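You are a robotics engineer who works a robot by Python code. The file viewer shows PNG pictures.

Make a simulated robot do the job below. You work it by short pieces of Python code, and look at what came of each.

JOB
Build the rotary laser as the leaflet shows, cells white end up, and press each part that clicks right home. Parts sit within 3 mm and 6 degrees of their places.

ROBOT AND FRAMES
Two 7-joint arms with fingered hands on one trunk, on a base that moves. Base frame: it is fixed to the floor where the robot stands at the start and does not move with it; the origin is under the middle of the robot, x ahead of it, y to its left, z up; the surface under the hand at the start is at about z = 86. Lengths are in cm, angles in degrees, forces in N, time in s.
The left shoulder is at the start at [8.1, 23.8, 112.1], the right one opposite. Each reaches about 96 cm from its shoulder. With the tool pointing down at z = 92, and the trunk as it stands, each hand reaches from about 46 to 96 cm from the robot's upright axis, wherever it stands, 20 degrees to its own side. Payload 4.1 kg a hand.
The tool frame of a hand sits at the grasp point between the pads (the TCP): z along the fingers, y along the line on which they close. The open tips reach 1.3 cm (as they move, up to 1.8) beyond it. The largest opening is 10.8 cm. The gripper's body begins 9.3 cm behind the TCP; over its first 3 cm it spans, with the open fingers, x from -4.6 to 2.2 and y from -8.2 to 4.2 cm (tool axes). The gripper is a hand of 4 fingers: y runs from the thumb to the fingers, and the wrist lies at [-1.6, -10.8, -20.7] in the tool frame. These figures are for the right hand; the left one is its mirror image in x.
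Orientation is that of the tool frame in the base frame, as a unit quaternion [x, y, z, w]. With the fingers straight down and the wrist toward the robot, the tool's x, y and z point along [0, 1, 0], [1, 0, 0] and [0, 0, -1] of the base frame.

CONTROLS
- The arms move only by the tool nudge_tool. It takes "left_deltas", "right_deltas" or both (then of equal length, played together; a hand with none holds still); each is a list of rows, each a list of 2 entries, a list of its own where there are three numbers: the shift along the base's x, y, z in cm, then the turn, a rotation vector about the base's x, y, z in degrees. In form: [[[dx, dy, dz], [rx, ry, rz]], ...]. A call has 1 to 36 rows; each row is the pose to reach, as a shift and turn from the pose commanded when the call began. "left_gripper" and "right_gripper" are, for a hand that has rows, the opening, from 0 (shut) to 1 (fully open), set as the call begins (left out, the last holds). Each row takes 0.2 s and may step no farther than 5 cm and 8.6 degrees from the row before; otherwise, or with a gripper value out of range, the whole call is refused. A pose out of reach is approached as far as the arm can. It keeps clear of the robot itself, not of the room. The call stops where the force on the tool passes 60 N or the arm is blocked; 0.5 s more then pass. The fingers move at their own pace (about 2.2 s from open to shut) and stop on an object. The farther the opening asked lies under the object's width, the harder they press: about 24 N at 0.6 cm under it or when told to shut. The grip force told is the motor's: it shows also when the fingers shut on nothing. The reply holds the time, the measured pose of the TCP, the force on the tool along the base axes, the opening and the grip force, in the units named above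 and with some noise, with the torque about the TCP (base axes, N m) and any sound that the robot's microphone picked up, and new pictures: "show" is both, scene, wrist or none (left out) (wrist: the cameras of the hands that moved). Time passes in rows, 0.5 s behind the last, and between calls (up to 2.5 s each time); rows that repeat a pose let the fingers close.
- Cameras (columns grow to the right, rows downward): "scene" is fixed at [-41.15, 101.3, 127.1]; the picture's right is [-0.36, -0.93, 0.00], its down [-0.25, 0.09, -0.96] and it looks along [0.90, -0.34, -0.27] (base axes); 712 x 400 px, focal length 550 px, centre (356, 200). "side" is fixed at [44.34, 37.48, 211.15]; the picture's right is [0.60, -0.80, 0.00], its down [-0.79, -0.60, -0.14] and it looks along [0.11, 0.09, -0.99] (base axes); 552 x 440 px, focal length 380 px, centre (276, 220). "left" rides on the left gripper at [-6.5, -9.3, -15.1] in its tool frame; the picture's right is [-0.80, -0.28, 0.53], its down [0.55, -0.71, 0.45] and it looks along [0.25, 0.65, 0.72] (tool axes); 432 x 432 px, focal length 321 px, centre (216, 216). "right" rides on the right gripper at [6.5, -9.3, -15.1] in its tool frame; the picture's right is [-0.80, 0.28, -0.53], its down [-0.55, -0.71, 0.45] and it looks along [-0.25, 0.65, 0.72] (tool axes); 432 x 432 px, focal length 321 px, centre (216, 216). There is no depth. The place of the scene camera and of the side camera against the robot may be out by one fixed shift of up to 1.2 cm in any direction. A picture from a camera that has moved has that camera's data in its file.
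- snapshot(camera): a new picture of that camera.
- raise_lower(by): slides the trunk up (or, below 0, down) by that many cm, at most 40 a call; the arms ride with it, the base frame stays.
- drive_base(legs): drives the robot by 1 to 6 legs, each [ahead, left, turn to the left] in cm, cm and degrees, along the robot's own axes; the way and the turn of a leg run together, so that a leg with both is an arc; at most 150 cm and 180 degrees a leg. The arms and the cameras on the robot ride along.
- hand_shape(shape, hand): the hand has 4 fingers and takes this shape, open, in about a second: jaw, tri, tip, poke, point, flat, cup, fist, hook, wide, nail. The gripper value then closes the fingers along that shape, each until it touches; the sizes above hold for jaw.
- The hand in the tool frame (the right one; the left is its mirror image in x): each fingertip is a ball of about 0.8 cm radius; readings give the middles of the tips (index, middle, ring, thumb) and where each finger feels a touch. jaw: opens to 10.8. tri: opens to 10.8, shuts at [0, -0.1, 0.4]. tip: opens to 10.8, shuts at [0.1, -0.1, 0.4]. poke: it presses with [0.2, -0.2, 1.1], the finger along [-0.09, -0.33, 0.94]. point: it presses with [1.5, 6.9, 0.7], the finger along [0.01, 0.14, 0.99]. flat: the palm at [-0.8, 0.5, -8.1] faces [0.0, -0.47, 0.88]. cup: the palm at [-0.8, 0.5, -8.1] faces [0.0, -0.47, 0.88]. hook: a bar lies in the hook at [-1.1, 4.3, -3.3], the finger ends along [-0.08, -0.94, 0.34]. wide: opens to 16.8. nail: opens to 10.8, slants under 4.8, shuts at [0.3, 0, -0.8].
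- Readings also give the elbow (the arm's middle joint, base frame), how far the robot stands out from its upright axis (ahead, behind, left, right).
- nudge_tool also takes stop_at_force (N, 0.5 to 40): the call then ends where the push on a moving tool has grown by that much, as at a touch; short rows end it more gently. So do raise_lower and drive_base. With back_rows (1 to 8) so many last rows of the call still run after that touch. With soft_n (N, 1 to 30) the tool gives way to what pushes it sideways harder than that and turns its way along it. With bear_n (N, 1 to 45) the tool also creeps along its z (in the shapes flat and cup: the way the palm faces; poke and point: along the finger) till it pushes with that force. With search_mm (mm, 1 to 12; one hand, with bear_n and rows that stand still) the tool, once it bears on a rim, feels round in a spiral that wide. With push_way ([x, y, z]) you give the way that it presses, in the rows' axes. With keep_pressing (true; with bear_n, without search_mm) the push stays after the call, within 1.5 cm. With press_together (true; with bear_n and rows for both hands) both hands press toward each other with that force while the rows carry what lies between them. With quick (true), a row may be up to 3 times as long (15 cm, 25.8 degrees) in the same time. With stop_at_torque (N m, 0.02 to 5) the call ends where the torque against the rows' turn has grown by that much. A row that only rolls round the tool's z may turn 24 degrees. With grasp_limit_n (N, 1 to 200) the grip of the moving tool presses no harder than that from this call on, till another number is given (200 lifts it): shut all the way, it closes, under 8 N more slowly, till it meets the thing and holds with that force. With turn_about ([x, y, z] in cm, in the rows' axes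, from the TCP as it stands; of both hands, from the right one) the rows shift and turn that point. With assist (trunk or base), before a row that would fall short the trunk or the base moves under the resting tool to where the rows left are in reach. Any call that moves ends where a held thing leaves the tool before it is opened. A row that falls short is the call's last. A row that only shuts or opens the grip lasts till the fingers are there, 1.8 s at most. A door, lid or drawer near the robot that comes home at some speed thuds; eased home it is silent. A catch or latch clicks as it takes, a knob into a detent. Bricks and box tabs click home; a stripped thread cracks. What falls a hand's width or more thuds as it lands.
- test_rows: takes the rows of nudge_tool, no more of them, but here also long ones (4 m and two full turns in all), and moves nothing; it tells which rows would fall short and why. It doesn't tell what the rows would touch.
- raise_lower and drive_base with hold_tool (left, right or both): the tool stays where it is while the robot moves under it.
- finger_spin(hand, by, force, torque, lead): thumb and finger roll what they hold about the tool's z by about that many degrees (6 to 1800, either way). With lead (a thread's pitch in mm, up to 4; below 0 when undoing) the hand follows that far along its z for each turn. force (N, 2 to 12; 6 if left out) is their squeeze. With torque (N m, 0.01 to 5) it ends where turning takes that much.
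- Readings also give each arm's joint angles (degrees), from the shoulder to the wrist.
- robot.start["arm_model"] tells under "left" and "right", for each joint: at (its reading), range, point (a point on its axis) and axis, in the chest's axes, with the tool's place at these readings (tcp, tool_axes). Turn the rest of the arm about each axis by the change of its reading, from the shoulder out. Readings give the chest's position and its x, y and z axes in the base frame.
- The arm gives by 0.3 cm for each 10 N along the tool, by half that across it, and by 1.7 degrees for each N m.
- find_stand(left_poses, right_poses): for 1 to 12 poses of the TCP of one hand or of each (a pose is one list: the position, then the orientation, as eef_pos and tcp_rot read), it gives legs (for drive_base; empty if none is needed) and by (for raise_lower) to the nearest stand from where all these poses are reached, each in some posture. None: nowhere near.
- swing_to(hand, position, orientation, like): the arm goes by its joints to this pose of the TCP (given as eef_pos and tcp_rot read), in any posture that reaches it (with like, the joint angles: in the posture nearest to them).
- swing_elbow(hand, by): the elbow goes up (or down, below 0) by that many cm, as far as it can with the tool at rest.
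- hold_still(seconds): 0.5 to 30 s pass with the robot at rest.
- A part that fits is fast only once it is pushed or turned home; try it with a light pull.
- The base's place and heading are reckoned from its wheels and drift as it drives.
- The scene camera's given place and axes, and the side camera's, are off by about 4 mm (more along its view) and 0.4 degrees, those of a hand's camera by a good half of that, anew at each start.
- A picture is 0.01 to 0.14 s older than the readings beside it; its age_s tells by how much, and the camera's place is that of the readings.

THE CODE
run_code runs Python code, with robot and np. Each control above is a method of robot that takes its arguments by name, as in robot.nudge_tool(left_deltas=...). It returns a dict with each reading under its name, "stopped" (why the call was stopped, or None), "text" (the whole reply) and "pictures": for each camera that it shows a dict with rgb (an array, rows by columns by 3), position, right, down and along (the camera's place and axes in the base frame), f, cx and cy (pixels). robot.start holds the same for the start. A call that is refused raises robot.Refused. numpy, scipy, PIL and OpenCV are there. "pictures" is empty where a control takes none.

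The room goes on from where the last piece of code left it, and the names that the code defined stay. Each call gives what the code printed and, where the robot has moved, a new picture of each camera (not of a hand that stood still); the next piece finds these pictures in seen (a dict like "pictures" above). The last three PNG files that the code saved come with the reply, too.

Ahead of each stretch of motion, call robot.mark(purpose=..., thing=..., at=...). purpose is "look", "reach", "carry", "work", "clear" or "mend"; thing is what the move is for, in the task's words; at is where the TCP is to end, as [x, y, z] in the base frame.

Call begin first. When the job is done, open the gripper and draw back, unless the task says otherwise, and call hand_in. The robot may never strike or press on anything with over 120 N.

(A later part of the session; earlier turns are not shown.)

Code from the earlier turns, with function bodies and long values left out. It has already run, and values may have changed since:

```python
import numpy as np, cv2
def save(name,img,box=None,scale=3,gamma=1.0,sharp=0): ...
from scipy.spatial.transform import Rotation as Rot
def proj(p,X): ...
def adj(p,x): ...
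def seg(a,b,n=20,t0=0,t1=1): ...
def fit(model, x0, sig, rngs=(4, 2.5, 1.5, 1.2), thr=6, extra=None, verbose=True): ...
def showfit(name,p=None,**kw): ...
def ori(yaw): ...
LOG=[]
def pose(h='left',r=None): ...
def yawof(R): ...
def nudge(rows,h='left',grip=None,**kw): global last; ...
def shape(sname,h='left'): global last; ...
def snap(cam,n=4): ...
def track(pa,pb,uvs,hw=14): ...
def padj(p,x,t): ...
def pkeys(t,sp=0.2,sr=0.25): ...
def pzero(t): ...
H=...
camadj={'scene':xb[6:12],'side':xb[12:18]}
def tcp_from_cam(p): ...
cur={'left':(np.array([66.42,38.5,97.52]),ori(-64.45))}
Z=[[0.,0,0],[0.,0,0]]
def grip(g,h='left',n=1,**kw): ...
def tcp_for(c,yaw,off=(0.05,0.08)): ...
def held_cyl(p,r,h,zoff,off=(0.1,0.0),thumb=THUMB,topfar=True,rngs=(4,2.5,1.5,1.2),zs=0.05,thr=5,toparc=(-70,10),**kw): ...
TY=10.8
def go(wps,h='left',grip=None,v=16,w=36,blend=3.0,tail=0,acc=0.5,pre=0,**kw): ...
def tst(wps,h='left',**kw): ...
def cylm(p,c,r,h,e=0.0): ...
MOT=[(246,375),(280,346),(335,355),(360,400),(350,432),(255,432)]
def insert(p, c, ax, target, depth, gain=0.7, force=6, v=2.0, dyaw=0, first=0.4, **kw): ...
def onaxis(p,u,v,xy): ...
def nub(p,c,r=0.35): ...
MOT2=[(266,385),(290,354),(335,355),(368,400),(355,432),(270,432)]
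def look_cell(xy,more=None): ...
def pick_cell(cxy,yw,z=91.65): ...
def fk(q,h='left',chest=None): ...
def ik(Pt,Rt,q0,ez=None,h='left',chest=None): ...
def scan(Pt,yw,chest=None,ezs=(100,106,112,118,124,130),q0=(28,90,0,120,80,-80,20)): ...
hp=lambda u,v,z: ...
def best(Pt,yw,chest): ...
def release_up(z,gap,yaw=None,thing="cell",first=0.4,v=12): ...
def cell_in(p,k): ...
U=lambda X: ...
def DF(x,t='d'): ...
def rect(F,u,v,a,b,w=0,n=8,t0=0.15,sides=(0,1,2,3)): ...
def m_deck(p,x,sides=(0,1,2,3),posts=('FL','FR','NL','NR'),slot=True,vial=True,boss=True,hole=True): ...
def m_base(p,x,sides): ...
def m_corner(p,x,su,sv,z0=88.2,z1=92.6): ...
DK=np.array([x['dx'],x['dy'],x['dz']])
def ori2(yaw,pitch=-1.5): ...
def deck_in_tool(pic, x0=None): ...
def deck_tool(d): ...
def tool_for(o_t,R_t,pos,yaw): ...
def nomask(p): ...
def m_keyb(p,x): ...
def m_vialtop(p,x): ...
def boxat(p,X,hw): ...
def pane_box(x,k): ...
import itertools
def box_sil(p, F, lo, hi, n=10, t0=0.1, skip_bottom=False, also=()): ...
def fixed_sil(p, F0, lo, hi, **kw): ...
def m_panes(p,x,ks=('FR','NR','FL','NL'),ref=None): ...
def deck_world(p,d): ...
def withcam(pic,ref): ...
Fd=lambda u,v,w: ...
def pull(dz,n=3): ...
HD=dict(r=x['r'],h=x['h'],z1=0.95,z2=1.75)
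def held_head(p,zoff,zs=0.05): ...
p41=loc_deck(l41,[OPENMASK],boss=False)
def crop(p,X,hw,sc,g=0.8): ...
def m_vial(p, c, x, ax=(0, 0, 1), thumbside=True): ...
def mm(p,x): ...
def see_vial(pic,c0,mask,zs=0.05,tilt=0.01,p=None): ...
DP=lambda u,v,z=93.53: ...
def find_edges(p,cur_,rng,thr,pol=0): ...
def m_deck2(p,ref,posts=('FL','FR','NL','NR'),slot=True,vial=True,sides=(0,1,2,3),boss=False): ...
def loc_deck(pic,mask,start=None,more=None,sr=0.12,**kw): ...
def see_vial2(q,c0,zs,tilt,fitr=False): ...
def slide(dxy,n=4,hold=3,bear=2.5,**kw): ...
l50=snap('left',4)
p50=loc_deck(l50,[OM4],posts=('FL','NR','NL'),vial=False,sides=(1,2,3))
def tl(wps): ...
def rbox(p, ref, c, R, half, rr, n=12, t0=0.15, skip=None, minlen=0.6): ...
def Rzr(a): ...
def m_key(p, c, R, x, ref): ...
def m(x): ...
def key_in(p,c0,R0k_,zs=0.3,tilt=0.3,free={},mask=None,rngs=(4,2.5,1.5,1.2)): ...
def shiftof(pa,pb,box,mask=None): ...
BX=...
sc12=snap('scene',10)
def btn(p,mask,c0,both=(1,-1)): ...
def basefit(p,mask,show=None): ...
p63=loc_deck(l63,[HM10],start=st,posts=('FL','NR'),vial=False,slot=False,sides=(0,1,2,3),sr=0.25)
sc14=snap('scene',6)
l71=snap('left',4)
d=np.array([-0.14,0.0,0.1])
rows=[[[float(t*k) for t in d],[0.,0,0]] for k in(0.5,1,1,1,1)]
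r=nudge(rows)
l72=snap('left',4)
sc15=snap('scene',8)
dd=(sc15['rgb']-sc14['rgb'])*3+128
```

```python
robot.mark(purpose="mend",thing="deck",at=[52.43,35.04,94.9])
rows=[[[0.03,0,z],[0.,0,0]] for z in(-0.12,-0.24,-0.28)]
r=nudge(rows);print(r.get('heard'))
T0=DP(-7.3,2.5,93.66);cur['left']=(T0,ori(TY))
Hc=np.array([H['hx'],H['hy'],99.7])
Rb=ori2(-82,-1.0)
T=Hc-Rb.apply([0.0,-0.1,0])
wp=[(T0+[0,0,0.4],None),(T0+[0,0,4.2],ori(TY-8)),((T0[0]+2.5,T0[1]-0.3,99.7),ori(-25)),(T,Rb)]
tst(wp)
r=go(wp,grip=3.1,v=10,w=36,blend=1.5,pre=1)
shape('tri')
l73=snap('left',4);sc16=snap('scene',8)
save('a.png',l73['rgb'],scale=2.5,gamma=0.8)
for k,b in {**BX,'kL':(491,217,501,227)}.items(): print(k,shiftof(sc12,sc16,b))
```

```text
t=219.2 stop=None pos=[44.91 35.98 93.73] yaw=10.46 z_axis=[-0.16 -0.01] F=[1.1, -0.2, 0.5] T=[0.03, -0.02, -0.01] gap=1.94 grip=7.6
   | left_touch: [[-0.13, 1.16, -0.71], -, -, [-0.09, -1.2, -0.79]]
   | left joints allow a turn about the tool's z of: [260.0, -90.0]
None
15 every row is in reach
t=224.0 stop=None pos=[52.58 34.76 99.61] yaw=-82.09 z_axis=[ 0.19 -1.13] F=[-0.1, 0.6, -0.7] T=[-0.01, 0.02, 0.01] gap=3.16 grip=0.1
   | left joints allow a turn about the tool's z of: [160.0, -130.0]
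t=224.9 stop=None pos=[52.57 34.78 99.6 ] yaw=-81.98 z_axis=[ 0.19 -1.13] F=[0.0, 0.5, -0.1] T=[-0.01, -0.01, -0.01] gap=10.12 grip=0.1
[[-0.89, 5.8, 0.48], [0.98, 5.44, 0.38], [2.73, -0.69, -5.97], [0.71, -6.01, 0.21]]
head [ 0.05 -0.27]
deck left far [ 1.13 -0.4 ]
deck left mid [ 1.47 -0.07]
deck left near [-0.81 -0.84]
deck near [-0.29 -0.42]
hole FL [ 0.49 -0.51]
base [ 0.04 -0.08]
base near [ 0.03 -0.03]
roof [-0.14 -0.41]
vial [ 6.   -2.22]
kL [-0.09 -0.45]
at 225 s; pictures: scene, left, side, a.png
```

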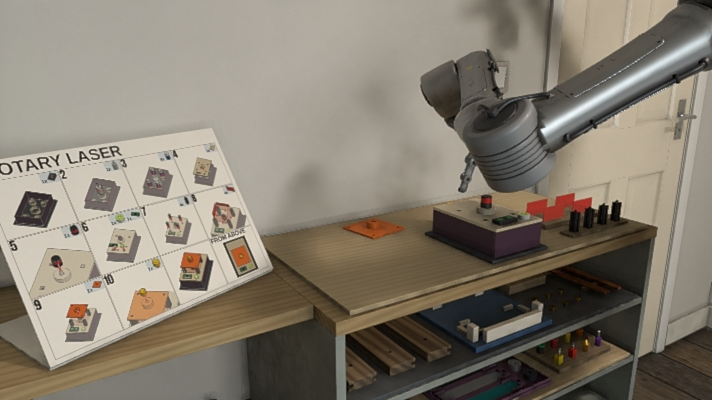

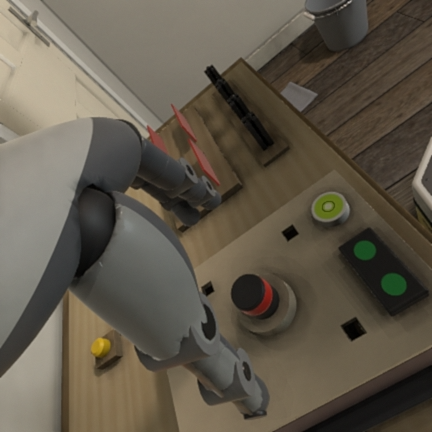

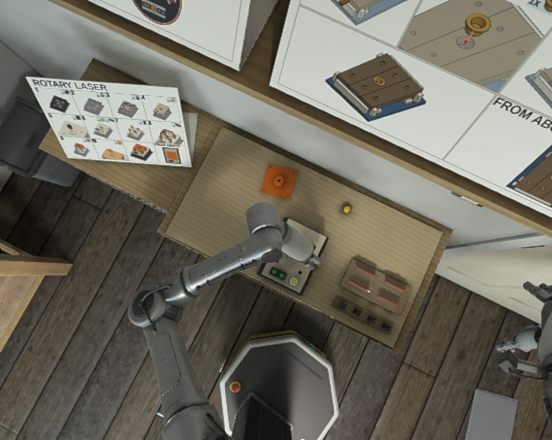

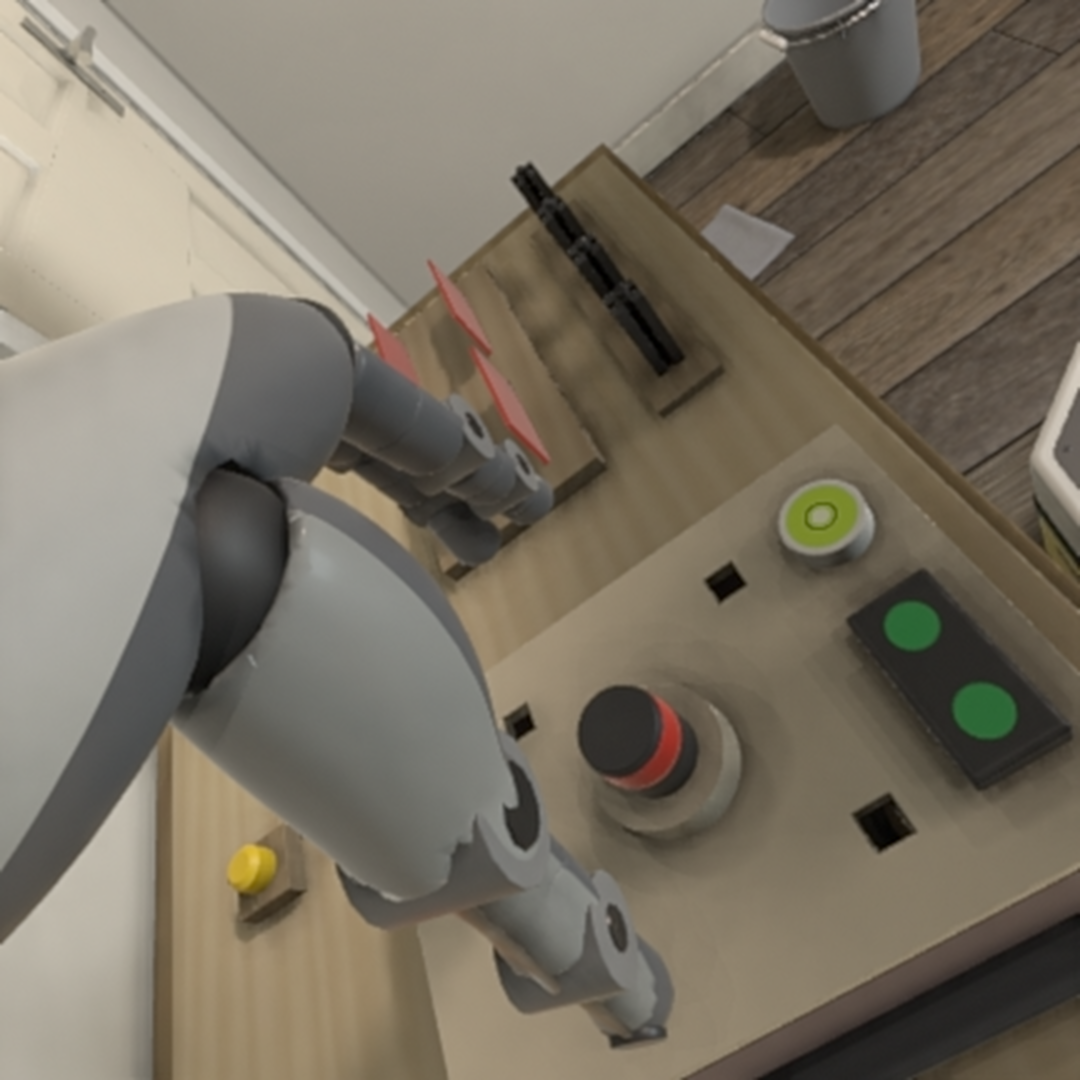

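```python
dd=(sc16['rgb']-sc12['rgb'])*3+128
save('c.png',dd,box=(425,185,555,270),scale=9)
OM6=[(0,140),(95,115),(135,122),(146,138),(190,155),(225,195),(215,212),(195,228),(190,250),(200,292),(217,330),(246,347),(272,390),(268,420),(240,420),(195,400),(185,372),(145,376),(115,335),(66,292),(0,378)]
st=(cur['left'][0],pose()[1])
p73=loc_deck(l73,[OM6],start=st,posts=('FR','NR','NL'),vial=False,slot=False,sides=(0,1,2,3),sr=0.2)
showfit('a.png',box=(150,150,432,432),scale=3.8)
```

```text
Kx=0.013(0.044) Ky=0.079(0.033) Kz=-0.122(0.032) Ka=-0.144(0.094) Kb=-0.110(0.103) Kc=0.001(0.054)
n 137 med|r| 0.12
vision TCP [52.48 34.99 99.62] yaw=-81.98 zax=[ 0.3  -1.28]  | cur [52.44 34.94 99.7 ] yaw=-81.98 zax=[ 0.19 -1.13]
a.png box (150, 150, 432, 432) scale 3.8
at 225 s; pictures: c.png, a.png
```

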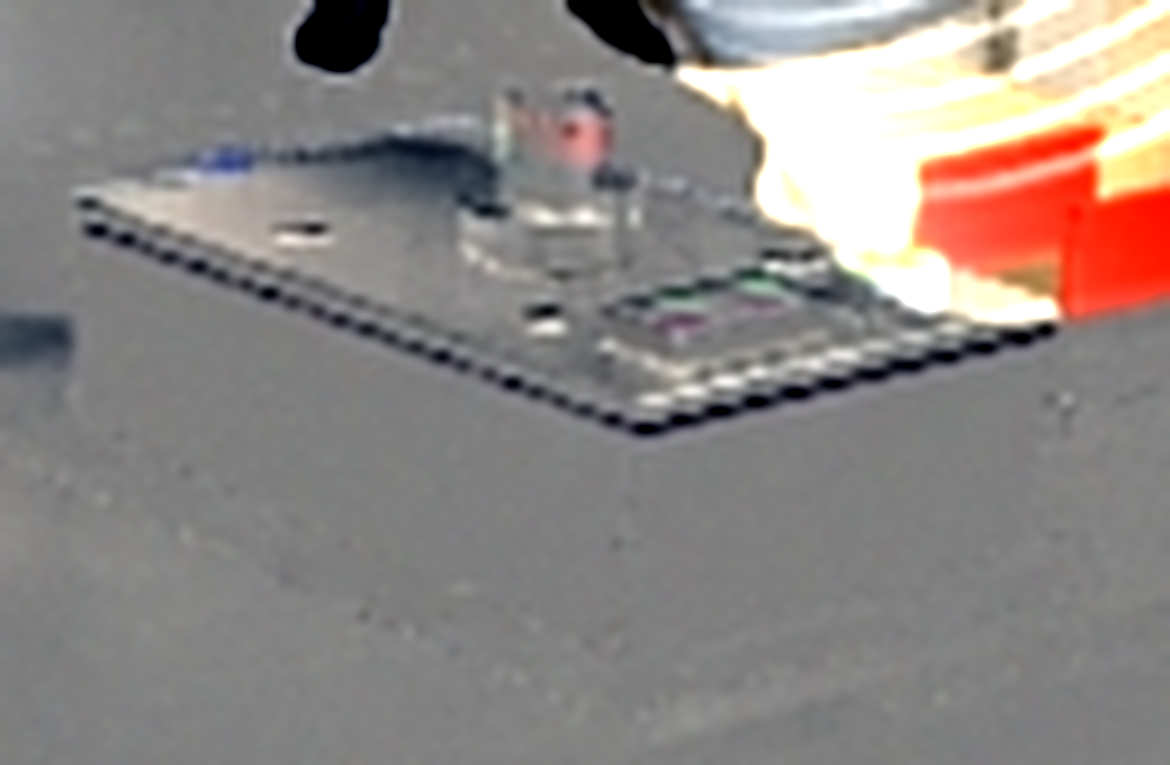

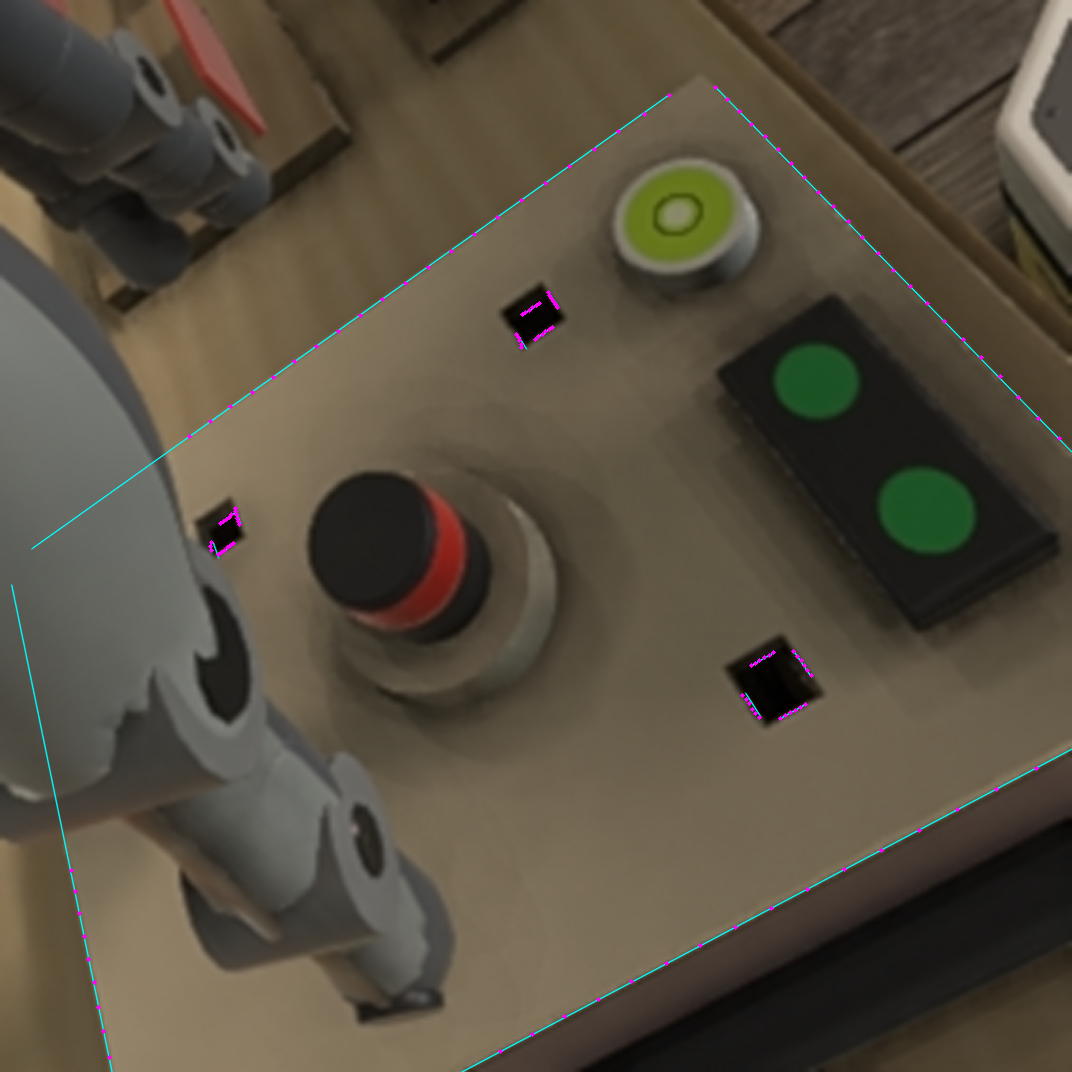

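```python
Pv=tcp_from_cam(p73)[0];cur['left']=(Pv,cur['left'][1])
Rb=ori2(-82,-0.2)
T=np.array([H['hx'],H['hy'],94.9])-Rb.apply([0.0,-0.12,0])
r=go([(T+[0,0,2.5],Rb),(T+[0,0,0.5],None)],grip=4.9,v=5,blend=1,acc=0.4)
r=go([(T,None)],v=2,acc=0.2,stop_at_force=3)
r=grip(0.0,n=1,grasp_limit_n=22)
l74=snap('left',3);save('a.png',l74['rgb'],box=(130,160,330,400),scale=4,gamma=0.7)
```

```text
t=226.9 stop=None pos=[52.61 34.84 95.55] yaw=-82.09 z_axis=[ 0.02 -0.23] F=[0.9, 0.7, 0.0] T=[0.02, -0.03, -0.01] gap=4.89 grip=0.0
   | left joints allow a turn about the tool's z of: [160.0, -180.0]
t=228.0 stop=None pos=[52.7  34.68 94.93] yaw=-82.09 z_axis=[ 0.02 -0.23] F=[0.4, 0.0, 0.2] T=[0.0, -0.02, 0.02] gap=4.89 grip=0.1
   | left_touch: [-, [1.43, 3.0, 1.39], -, -]
   | left joints allow a turn about the tool's z of: [160.0, -180.0]
t=229.9 stop=None pos=[52.72 34.67 94.88] yaw=-82.20 z_axis=[ 0.02 -0.23] F=[2.7, 0.2, -0.3] T=[-0.03, -0.02, 0.02] gap=2.86 grip=21.7
   | left_mean force: [0.36, -0.08, 0.23]
   | left_touch: [[-0.81, 1.45, 0.36], [0.78, 1.45, 0.37], -, [0.02, -2.22, 0.19]]
   | left joints allow a turn about the tool's z of: [160.0, -180.0]
[[-1.02, 1.92, 0.38], [0.9, 1.88, 0.46], [2.72, -0.71, -6.68], [0.21, -2.7, 0.3]] [('left_touch', [[-0.81, 1.45, 0.36], [0.78, 1.45, 0.37], None, [0.02, -2.22, 0.19]])]
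at 230 s; pictures: scene, left, side, a.png
```

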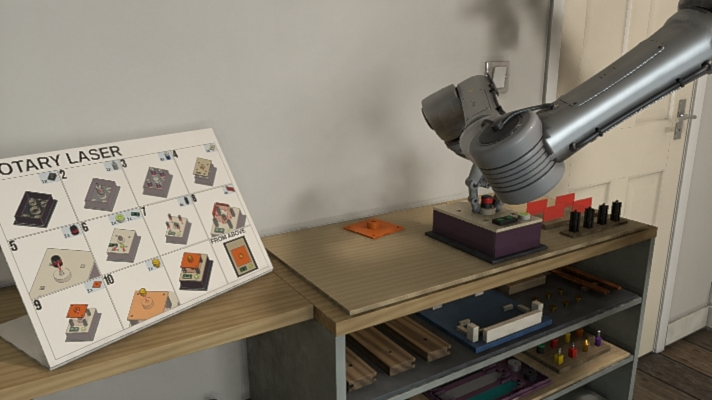

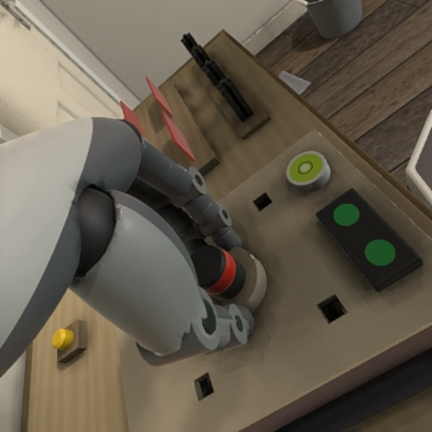

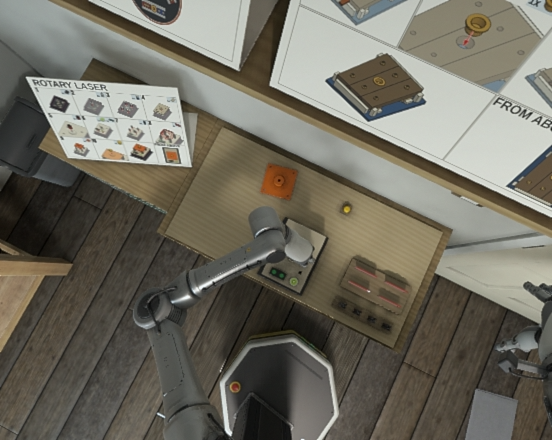

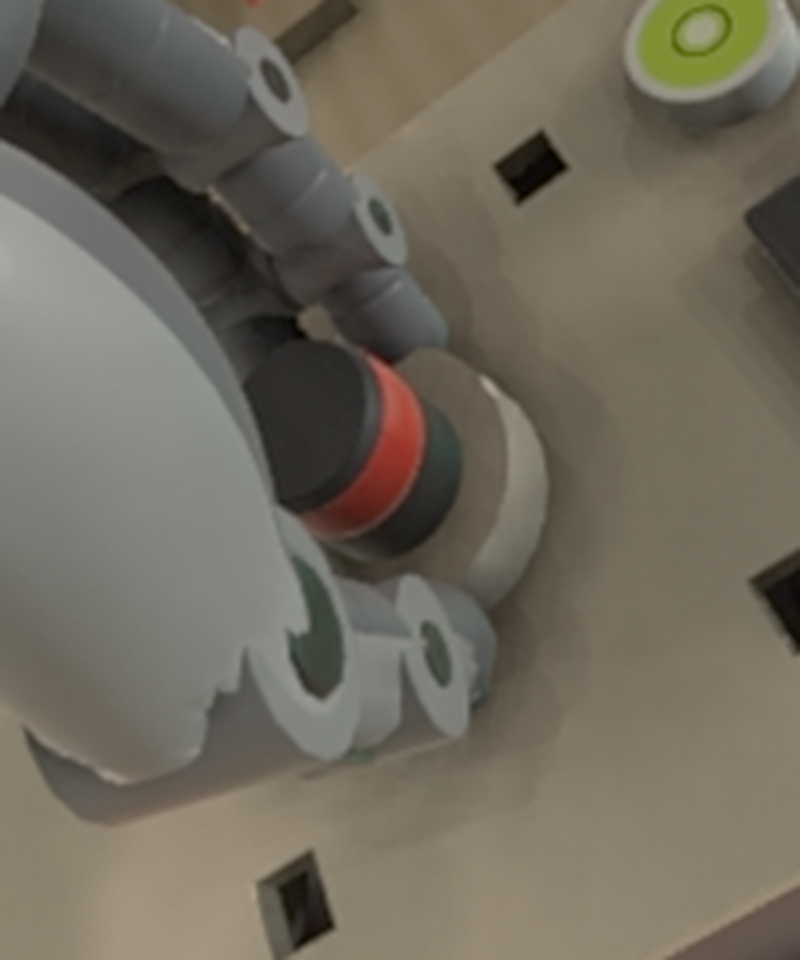

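```python
def ramp(levels,n=3,**kw):
    z0=pose()[0][2]
    for Fn in levels:
        r=nudge([Z]*n,bear_n=Fn,push_way=[0,0,-1],**kw)
        print('  >>',Fn,round(z0-pose()[0][2],2),r.get('heard'))
        if r.get('heard'): break
    return r
r=ramp((10,14,18,22))
sc17=snap('scene',6)
for k,b in {**BX,'kL':(491,217,501,227)}.items(): print(k,shiftof(sc12,sc17,b),end='; ')
```

```text
t=231.0 stop=None pos=[52.6  34.84 94.74] yaw=-82.20 z_axis=[ 0.13 -0.22] F=[1.8, 0.8, 10.2] T=[-0.04, 0.05, -0.14] gap=2.86 grip=21.6
   | left_mean force: [1.75, 0.29, 7.95]
   | left_touch: [[-0.88, 1.58, 0.63], [0.62, 1.41, 0.41], -, [0.02, -2.25, 0.34]]
   | left joints allow a turn about the tool's z of: [160.0, -180.0]
   | heard: snap
  >> 10 0.14 snap
head [-0.24 -0.13]; deck left far [ 0.04 -0.05]; deck left mid [-0.35  0.03]; deck left near [-0.16 -0.05]; deck near [ 0.15 -0.05]; hole FL [0.01 0.05]; base [ 0.   -0.07]; base near [ 0.01 -0.  ]; roof [-0.18 -0.39]; vial [ 5.4  -1.36]; kL [-0.03 -0.12];
at 231 s; pictures: scene, side
```

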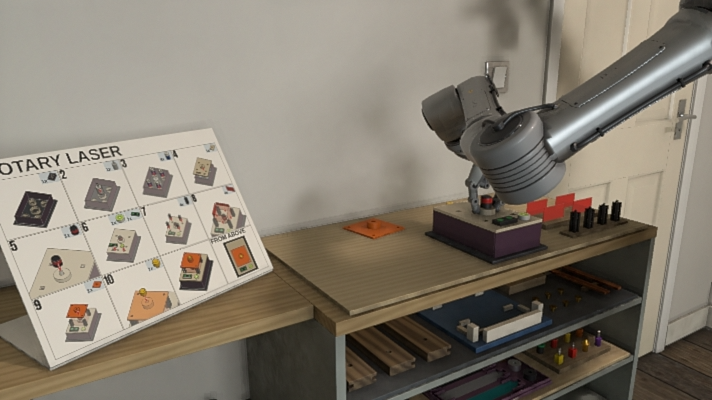

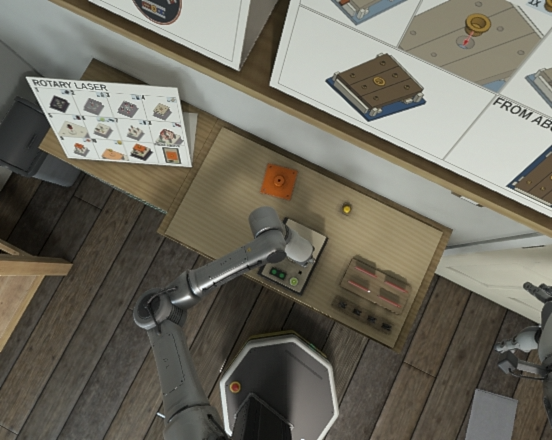

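```python
cur['left']=(cur['left'][0]+[0,0,-0.14-0.47],cur['left'][1])
r=pull(0.78,n=4);print(r.get('heard'))
sc18=snap('scene',6)
for k,b in {**BX,'kL':(491,217,501,227)}.items(): print(k,shiftof(sc17,sc18,b),end='; ')
```

```text
t=232.7 stop=None pos=[52.47 34.83 94.87] yaw=-82.20 z_axis=[-0.1  -0.24] F=[1.5, -0.3, -5.6] T=[0.02, 0.01, -0.06] gap=2.82 grip=22.1
   | left_mean force: [1.87, 0.43, -4.88]
   | left_touch: [[-0.76, 1.32, 0.35], [0.69, 1.39, 0.43], -, [-0.07, -2.23, 0.31]]
   | left joints allow a turn about the tool's z of: [160.0, -180.0]
None
head [0.01 0.05]; deck left far [-0.04 -0.03]; deck left mid [-0.01 -0.03]; deck left near [0.08 0.02]; deck near [-0. -0.]; hole FL [-0.19 -0.05]; base [0.   0.02]; base near [-0.06  0.02]; roof [-0.04  0.  ]; vial [-0.08 -0.06]; kL [ 0.05 -0.  ];
at 233 s; pictures: scene, side
```

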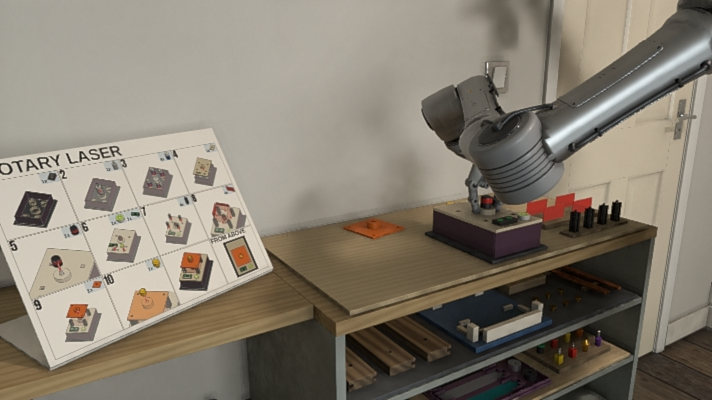

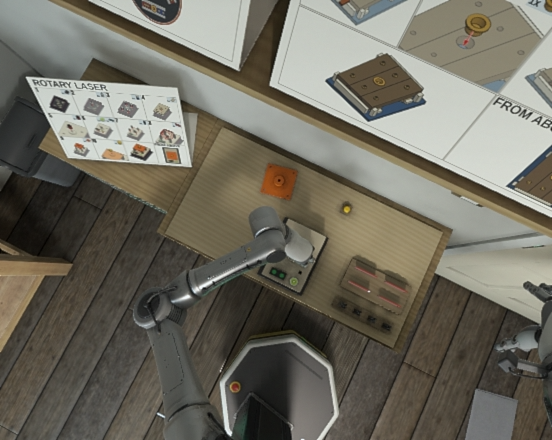

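```python
PT=np.array([(49.14,14.2,92.6),(50.11,9.31,92.6),(50.97,4.46,92.6),(51.87,-0.37,92.6)])
for nm in [k for k in list(globals()) if k[0]=='p' and k[1:].isdigit()]:
    q=globals()[nm]
    if isinstance(q,dict) and 'rgb' in q:
        uv=proj(q,PT-[0,0,2]);d=np.linalg.norm(q['position']-PT[0])
        fr=(PT[0]-q['position'])@q['along']>0
        if fr and (uv[0]>0).all() and (uv[0]<432).all(): print(nm,np.round(uv[0]),np.round(d,1),np.round(q['position'],1))
save('a.png',l50['rgb'],box=(285,0,380,175),scale=7,gamma=0.45)
save('b.png',l73['rgb'],box=(195,55,300,175),scale=9,gamma=0.45)
save('c.png',sc16['rgb'],box=(555,190,640,245),scale=12,gamma=0.45)
```

```text
p4 [292.  69.] 32.1 [ 42.7  40.7 109.6]
p5 [281.  42.] 30.8 [ 42.7  40.8 106.6]
p0 [175.  31.] 53.0 [ 43.9  64.4 108.8]
p26 [174.  31.] 53.1 [ 43.8  64.5 108.8]
p27 [159.  12.] 52.3 [ 43.7  64.9 104.2]
p28 [158.  10.] 52.3 [ 43.6  64.9 104.2]
p29 [152.   1.] 51.9 [ 43.8  64.4 104.4]
p30 [259. 115.] 35.7 [ 44.6  43.2 113. ]
p31 [240. 101.] 34.6 [ 45.   43.6 110.4]
p32 [237.  96.] 34.1 [ 44.9  43.5 109.6]
p33 [235.  94.] 34.0 [ 44.9  43.4 109.4]
p34 [271. 112.] 35.8 [ 44.2  42.7 113.8]
p37 [331.  90.] 33.4 [ 42.3  39.7 113. ]
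p38 [329.  80.] 32.6 [ 42.   39.7 111.6]
p39 [327.  73.] 32.1 [ 41.9  39.6 110.7]
p40 [328.  75.] 32.3 [ 42.   39.7 111. ]
p41 [348. 102.] 34.3 [ 42.1  39.2 115. ]
p45 [310. 116.] 29.0 [ 34.6  31.6 110.6]
p46 [306. 108.] 28.3 [ 34.7  31.6 109.7]
p47 [305. 107.] 28.3 [ 34.7  31.6 109.7]
p48 [306. 108.] 28.4 [ 34.7  31.6 109.7]
p49 [304. 106.] 28.4 [ 34.6  31.6 109.6]
p50 [314. 125.] 29.9 [ 34.6  31.7 112. ]
p54 [190. 130.] 36.4 [ 37.2  43.8 110.2]
p55 [186. 126.] 36.2 [ 36.9  43.8 109.5]
p56 [185. 127.] 36.2 [ 36.9  43.7 109.5]
p57 [199. 140.] 37.4 [ 36.8  43.7 111.9]
p59 [192. 130.] 36.4 [ 37.1  43.8 110.1]
p60 [202. 148.] 35.7 [ 37.4  42.  111.7]
p58 [198. 140.] 37.4 [ 36.8  43.7 111.9]
p63 [198. 139.] 37.3 [ 37.2  43.6 112.2]
p64 [184. 127.] 36.1 [ 37.   43.6 109.8]
p65 [183. 126.] 36.0 [ 37.   43.5 109.8]
p66 [185. 127.] 36.1 [ 37.   43.5 109.9]
p67 [185. 127.] 36.1 [ 37.   43.5 109.9]
p73 [258. 129.] 36.7 [ 45.   43.6 114.2]
at 233 s; pictures: a.png, b.png, c.png
```

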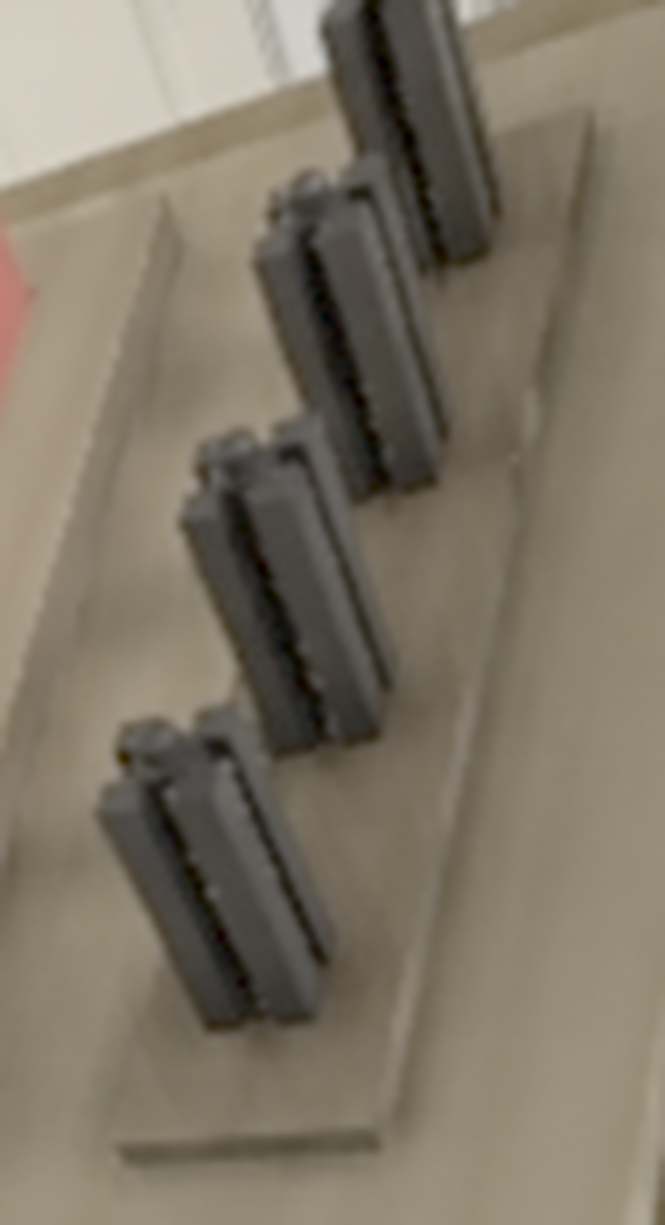

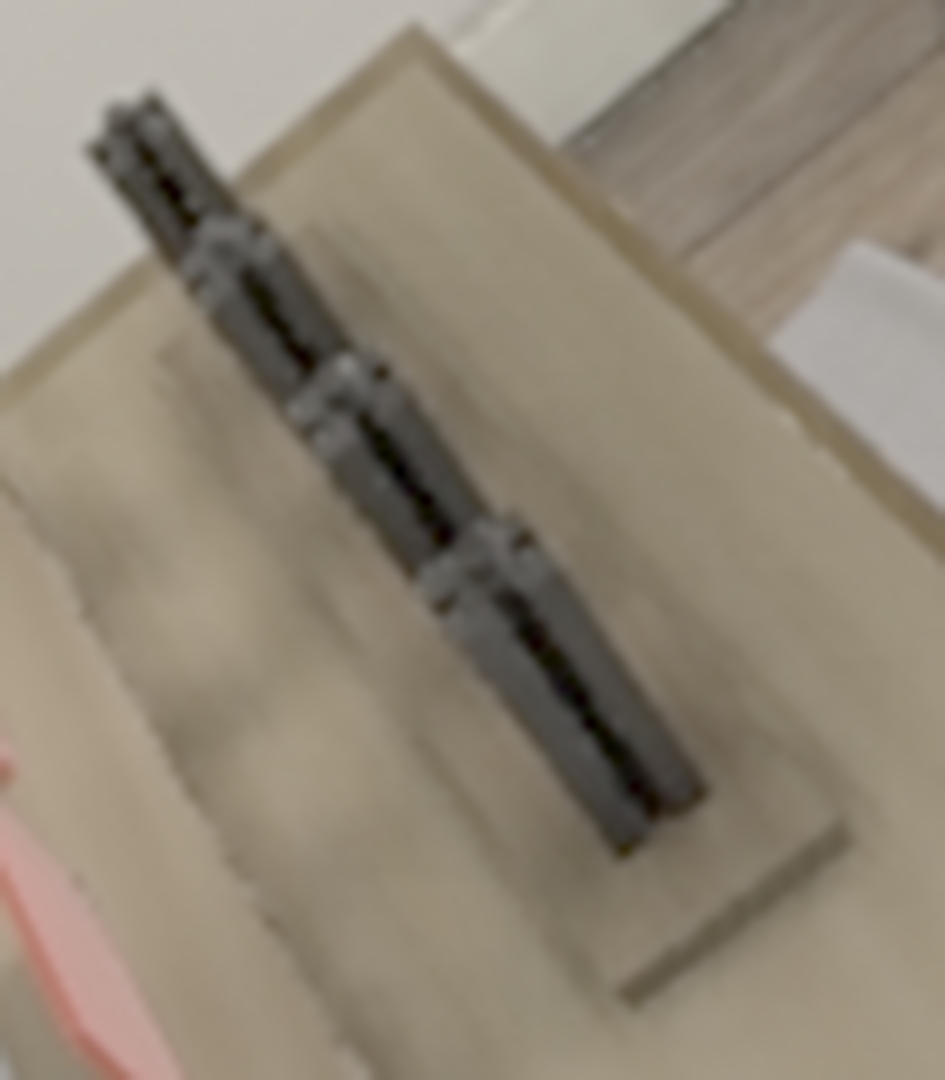

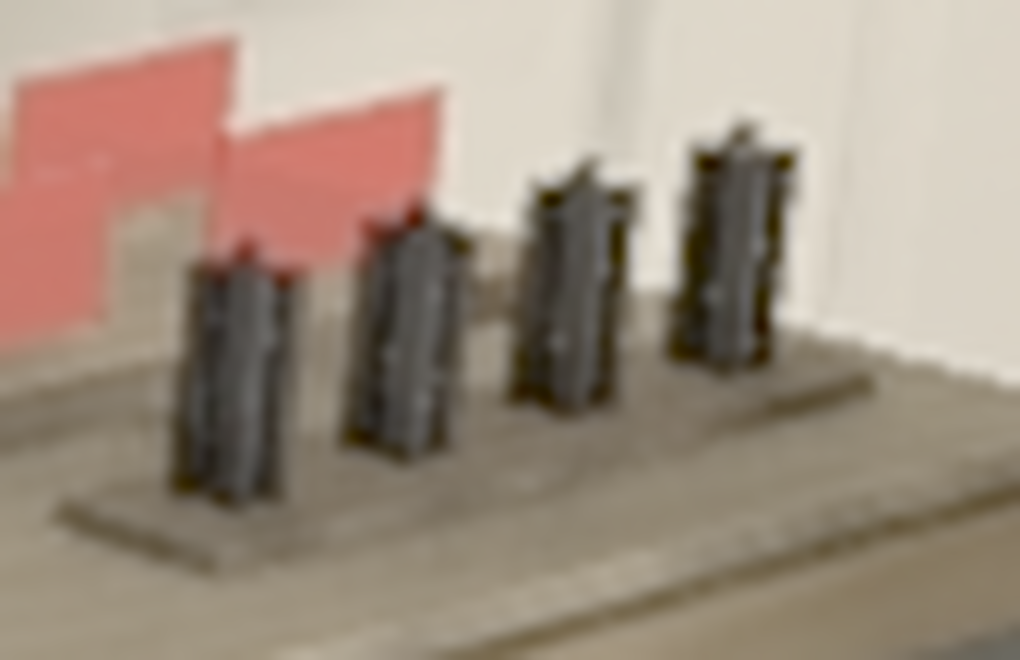

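```python
def post_curves(p,ref,c,R,x,parts=('side','foot','top'),n=12,zr=(0.1,0.9)):
    # c: middle of the shoulder at the top ; ref=(camera position, c0, R0)
    w,g,h=x['pw'],x['pg'],x['pH'];cl=ref[2].inv().apply(ref[0]-ref[1]);F=lambda a,b,z:c+R.apply([a,b,z]);out=[]
    vis={(0,1):cl[0]>0.85,(0,-1):cl[0]<-0.85,(1,1):cl[1]>0.85,(1,-1):cl[1]<-0.85}
    if 'side' in parts:
        for sa,sb in itertools.product((1,-1),(1,-1)):
            if vis[(0,sa)]!=vis[(1,sb)]: out.append(seg(F(sa*w,sb*w,0),F(sa*w,sb*w,-h),n,*zr))
    for (ax,s_),v_ in vis.items():
        for t in(1,-1):
            P=(lambda e,z:F(s_*w,e,z)) if ax==0 else (lambda e,z:F(e,s_*w,z))
            if v_ and 'foot' in parts: out.append(seg(P(t*g,-h),P(t*w,-h),4,0.25,0.75))
            if not v_ and 'top' in parts: out.append(seg(P(t*g,0),P(t*w,0),4,0.25,0.75))
    return [(p,q) for q in out]
PD=dict(pw=0.85,pg=0.22,pH=4.5)
views=[(dict(p50),(0,1,2)),(dict(p41),(0,1,2,3)),(dict(p63),(0,)),(dict(p73),(0,))]
for q,_ in views: q.pop('mask',None)
scq=adj(sc16,camadj['scene']) if False else None
x0={**PD,'pz':92.1,'pyaw':TY}
for i in range(4): x0[f'x{i}'],x0[f'y{i}']=PT[i,:2]
for j in range(4): x0.update(pzero('V%d'%j))
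def m(x):
    out=[]
    for j,(q,ids) in enumerate(views):
        qq=padj(q,x,'V%d'%j)
        for i in ids:
            ref=(q['position'],PT[i],Rzr(TY))
            out+=post_curves(qq,ref,np.array([x[f'x{i}'],x[f'y{i}'],x['pz']]),Rzr(x['pyaw']),x,parts=('side','foot','top') if j==0 and i==0 else (('side','foot') if i==0 else ('side',)))
    return out
sg=dict(pw=.1,pH=.3,pz=.3,pyaw=1,**{f'{a}{i}':.3 for a in 'xy' for i in range(4)})
for j in range(4): sg.update(pkeys('V%d'%j,0.04,0.08))
xp=fit(m,x0,sg,rngs=(4,2.5,1.5,1.2),thr=6)
showfit('a.png',p=views[0][0],box=(285,0,380,175),scale=7,gamma=0.45)
showfit('b.png',p=views[1][0],box=(290,0,400,150),scale=7,gamma=0.45)
```

```text
pw=0.731(0.005) pH=4.563(0.032) pz=92.222(0.082) pyaw=11.734(0.382) x0=49.340(0.047) x1=50.193(0.055) x2=51.102(0.063) x3=51.918(0.079) y0=13.776(0.091) y1=9.141(0.120) y2=4.284(0.149) y3=-0.280(0.274) V0x=0.022(0.036) V0y=0.014(0.036) V0z=0.009(0.037) V0a=0.006(0.067) V0b=-0.045(0.068) V0c=0.033(0.071) V1x=-0.029(0.034) V1y=0.008(0.037) V1z=-0.017(0.037) V1a=0.051(0.060) V1b=0.038(0.068) V1c=-0.041(0.068) V2x=-0.000(0.035) V2y=0.005(0.038) V2z=-0.005(0.037) V2a=0.017(0.062) V2b=0.008(0.071) V2c=0.004(0.066) V3x=-0.001(0.035) V3y=-0.015(0.038) V3z=0.010(0.037) V3a=-0.047(0.059) V3b=-0.002(0.071) V3c=-0.012(0.069)
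n 255 med|r| 0.14
a.png box (285, 0, 380, 175) scale 7
b.png box (290, 0, 400, 150) scale 7
at 233 s; pictures: a.png, b.png
```

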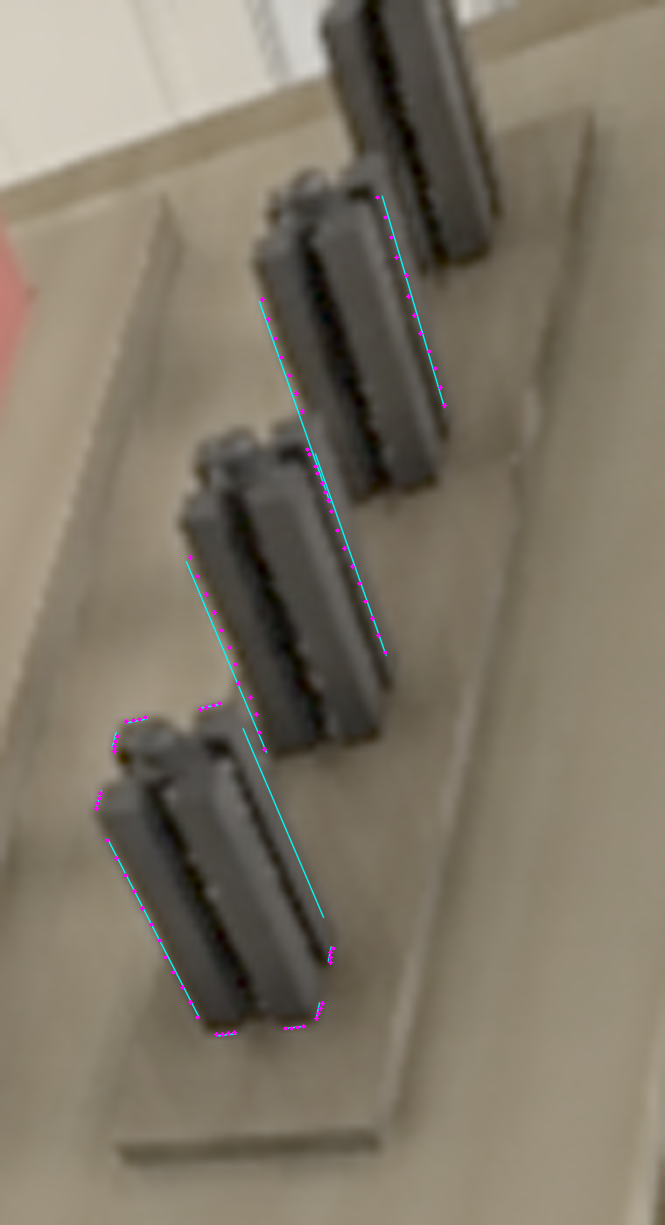

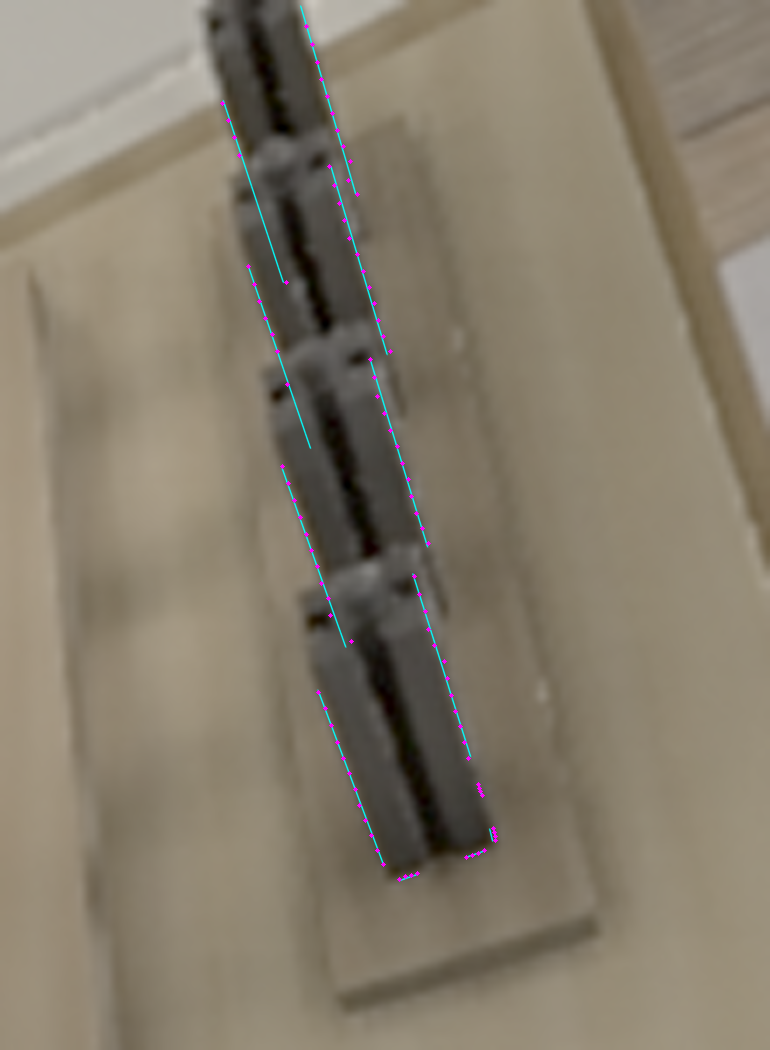

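```python
PXY=np.array([[xp[f'x{i}'],xp[f'y{i}']] for i in range(4)]);PZ=92.2
Pc=cur['left'][0]
robot.mark(purpose="clear",thing="deck",at=[float(Pc[0]),float(Pc[1]),99.5])
r=go([(Pc+[0,0,0.1],None),(Pc+[0,0,4.2],None)],grip=4.2,v=9,acc=0.4,pre=1,blend=0.05)
T=tcp_for([PXY[0,0],PXY[0,1],94.8],TY,off=(0.03,0.0))
wp=[((Pc[0]-0.3,Pc[1]-2,100.2),ori(-76)),((T[0],T[1]+1,98.5),ori(TY-3)),(T,ori(TY))]
tst(wp)
robot.mark(purpose="reach",thing="post",at=[float(T[0]),float(T[1]),91.6])
r=go(wp,grip=3.0,v=14,w=40,blend=2)
l75=snap('left',4);save('a.png',l75['rgb'],scale=2.5,gamma=0.6);print(r['left_fingertips'])
```

```text
t=235.9 stop=None pos=[52.57 34.85 99.36] yaw=-82.09 z_axis=[ 0.01 -0.11] F=[-0.3, 0.2, -0.4] T=[-0.02, -0.01, -0.03] gap=4.35 grip=0.1
   | left joints allow a turn about the tool's z of: [160.0, -170.0]
15 every row is in reach
t=240.0 stop=None pos=[49.33 13.72 94.81] yaw=11.03 z_axis=[-0.16 -0.02] F=[0.6, 0.1, -0.1] T=[-0.02, -0.02, -0.01] gap=3.05 grip=0.1
   | left joints allow a turn about the tool's z of: [330.0, -40.0]
[[-0.95, 2.28, 0.52], [0.9, 2.3, 0.33], [2.65, -0.76, -6.04], [0.15, -2.36, 0.29]]
at 240 s; pictures: scene, left, side, a.png
```

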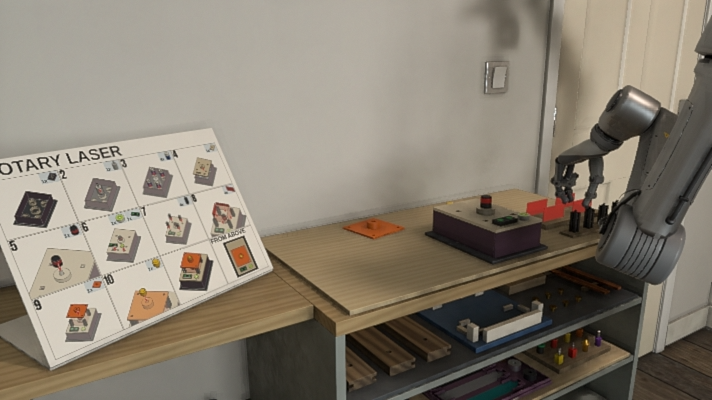

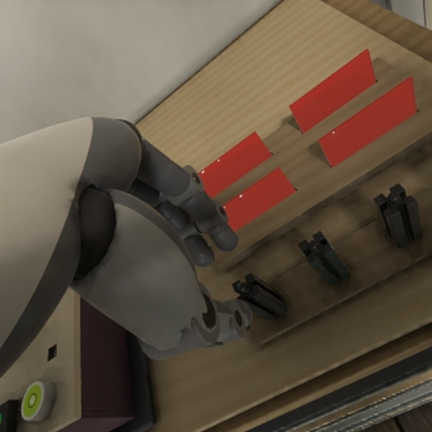

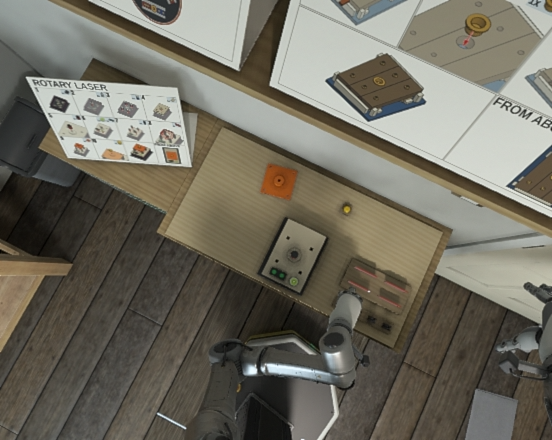

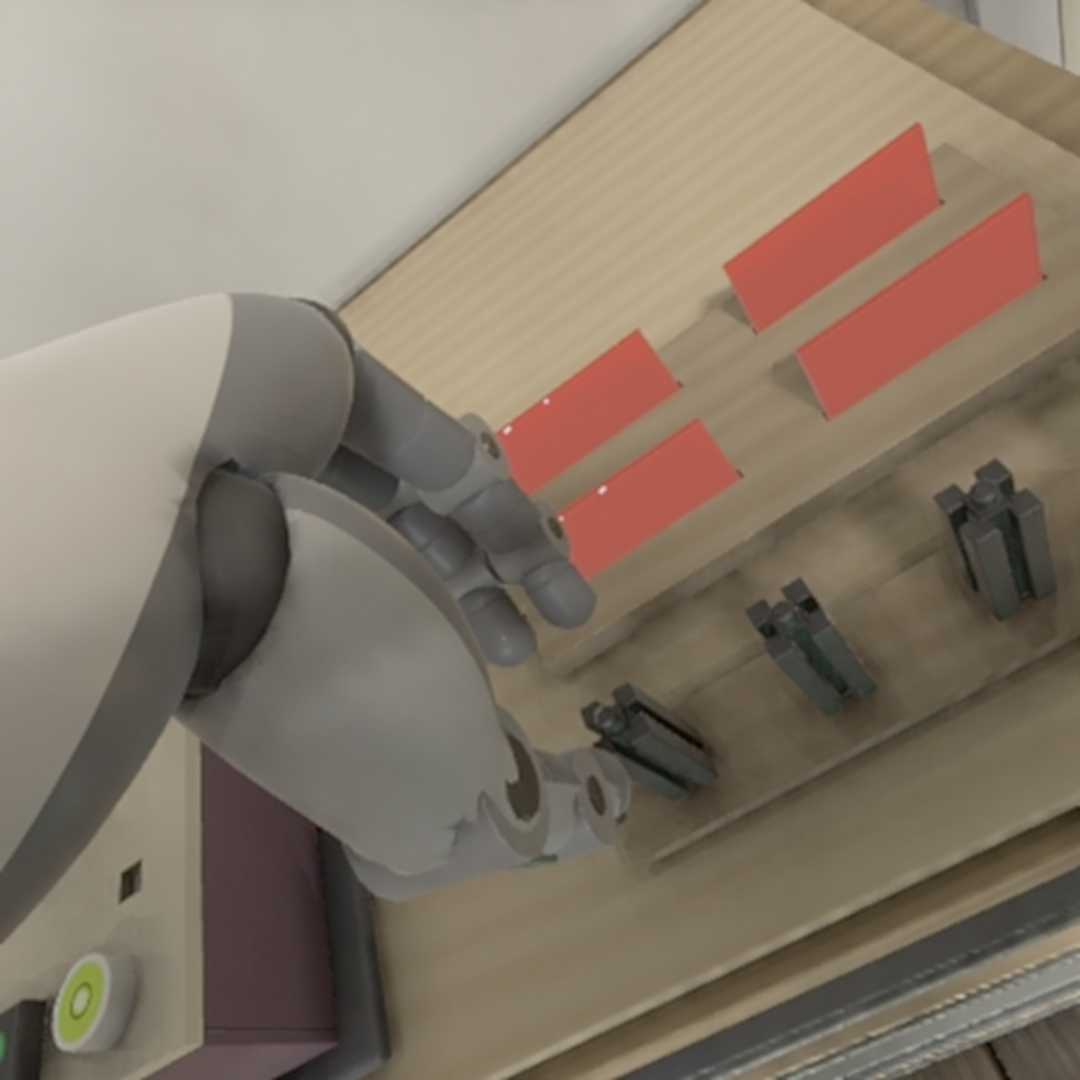

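```python
l75=snap('left',10)
save('a.png',l75['rgb'],box=(222,175,432,330),scale=6,gamma=0.4)
save('b.png',l75['rgb'],box=(365,175,432,255),scale=14,gamma=0.4)
```

```text
at 240 s; pictures: a.png, b.png
```

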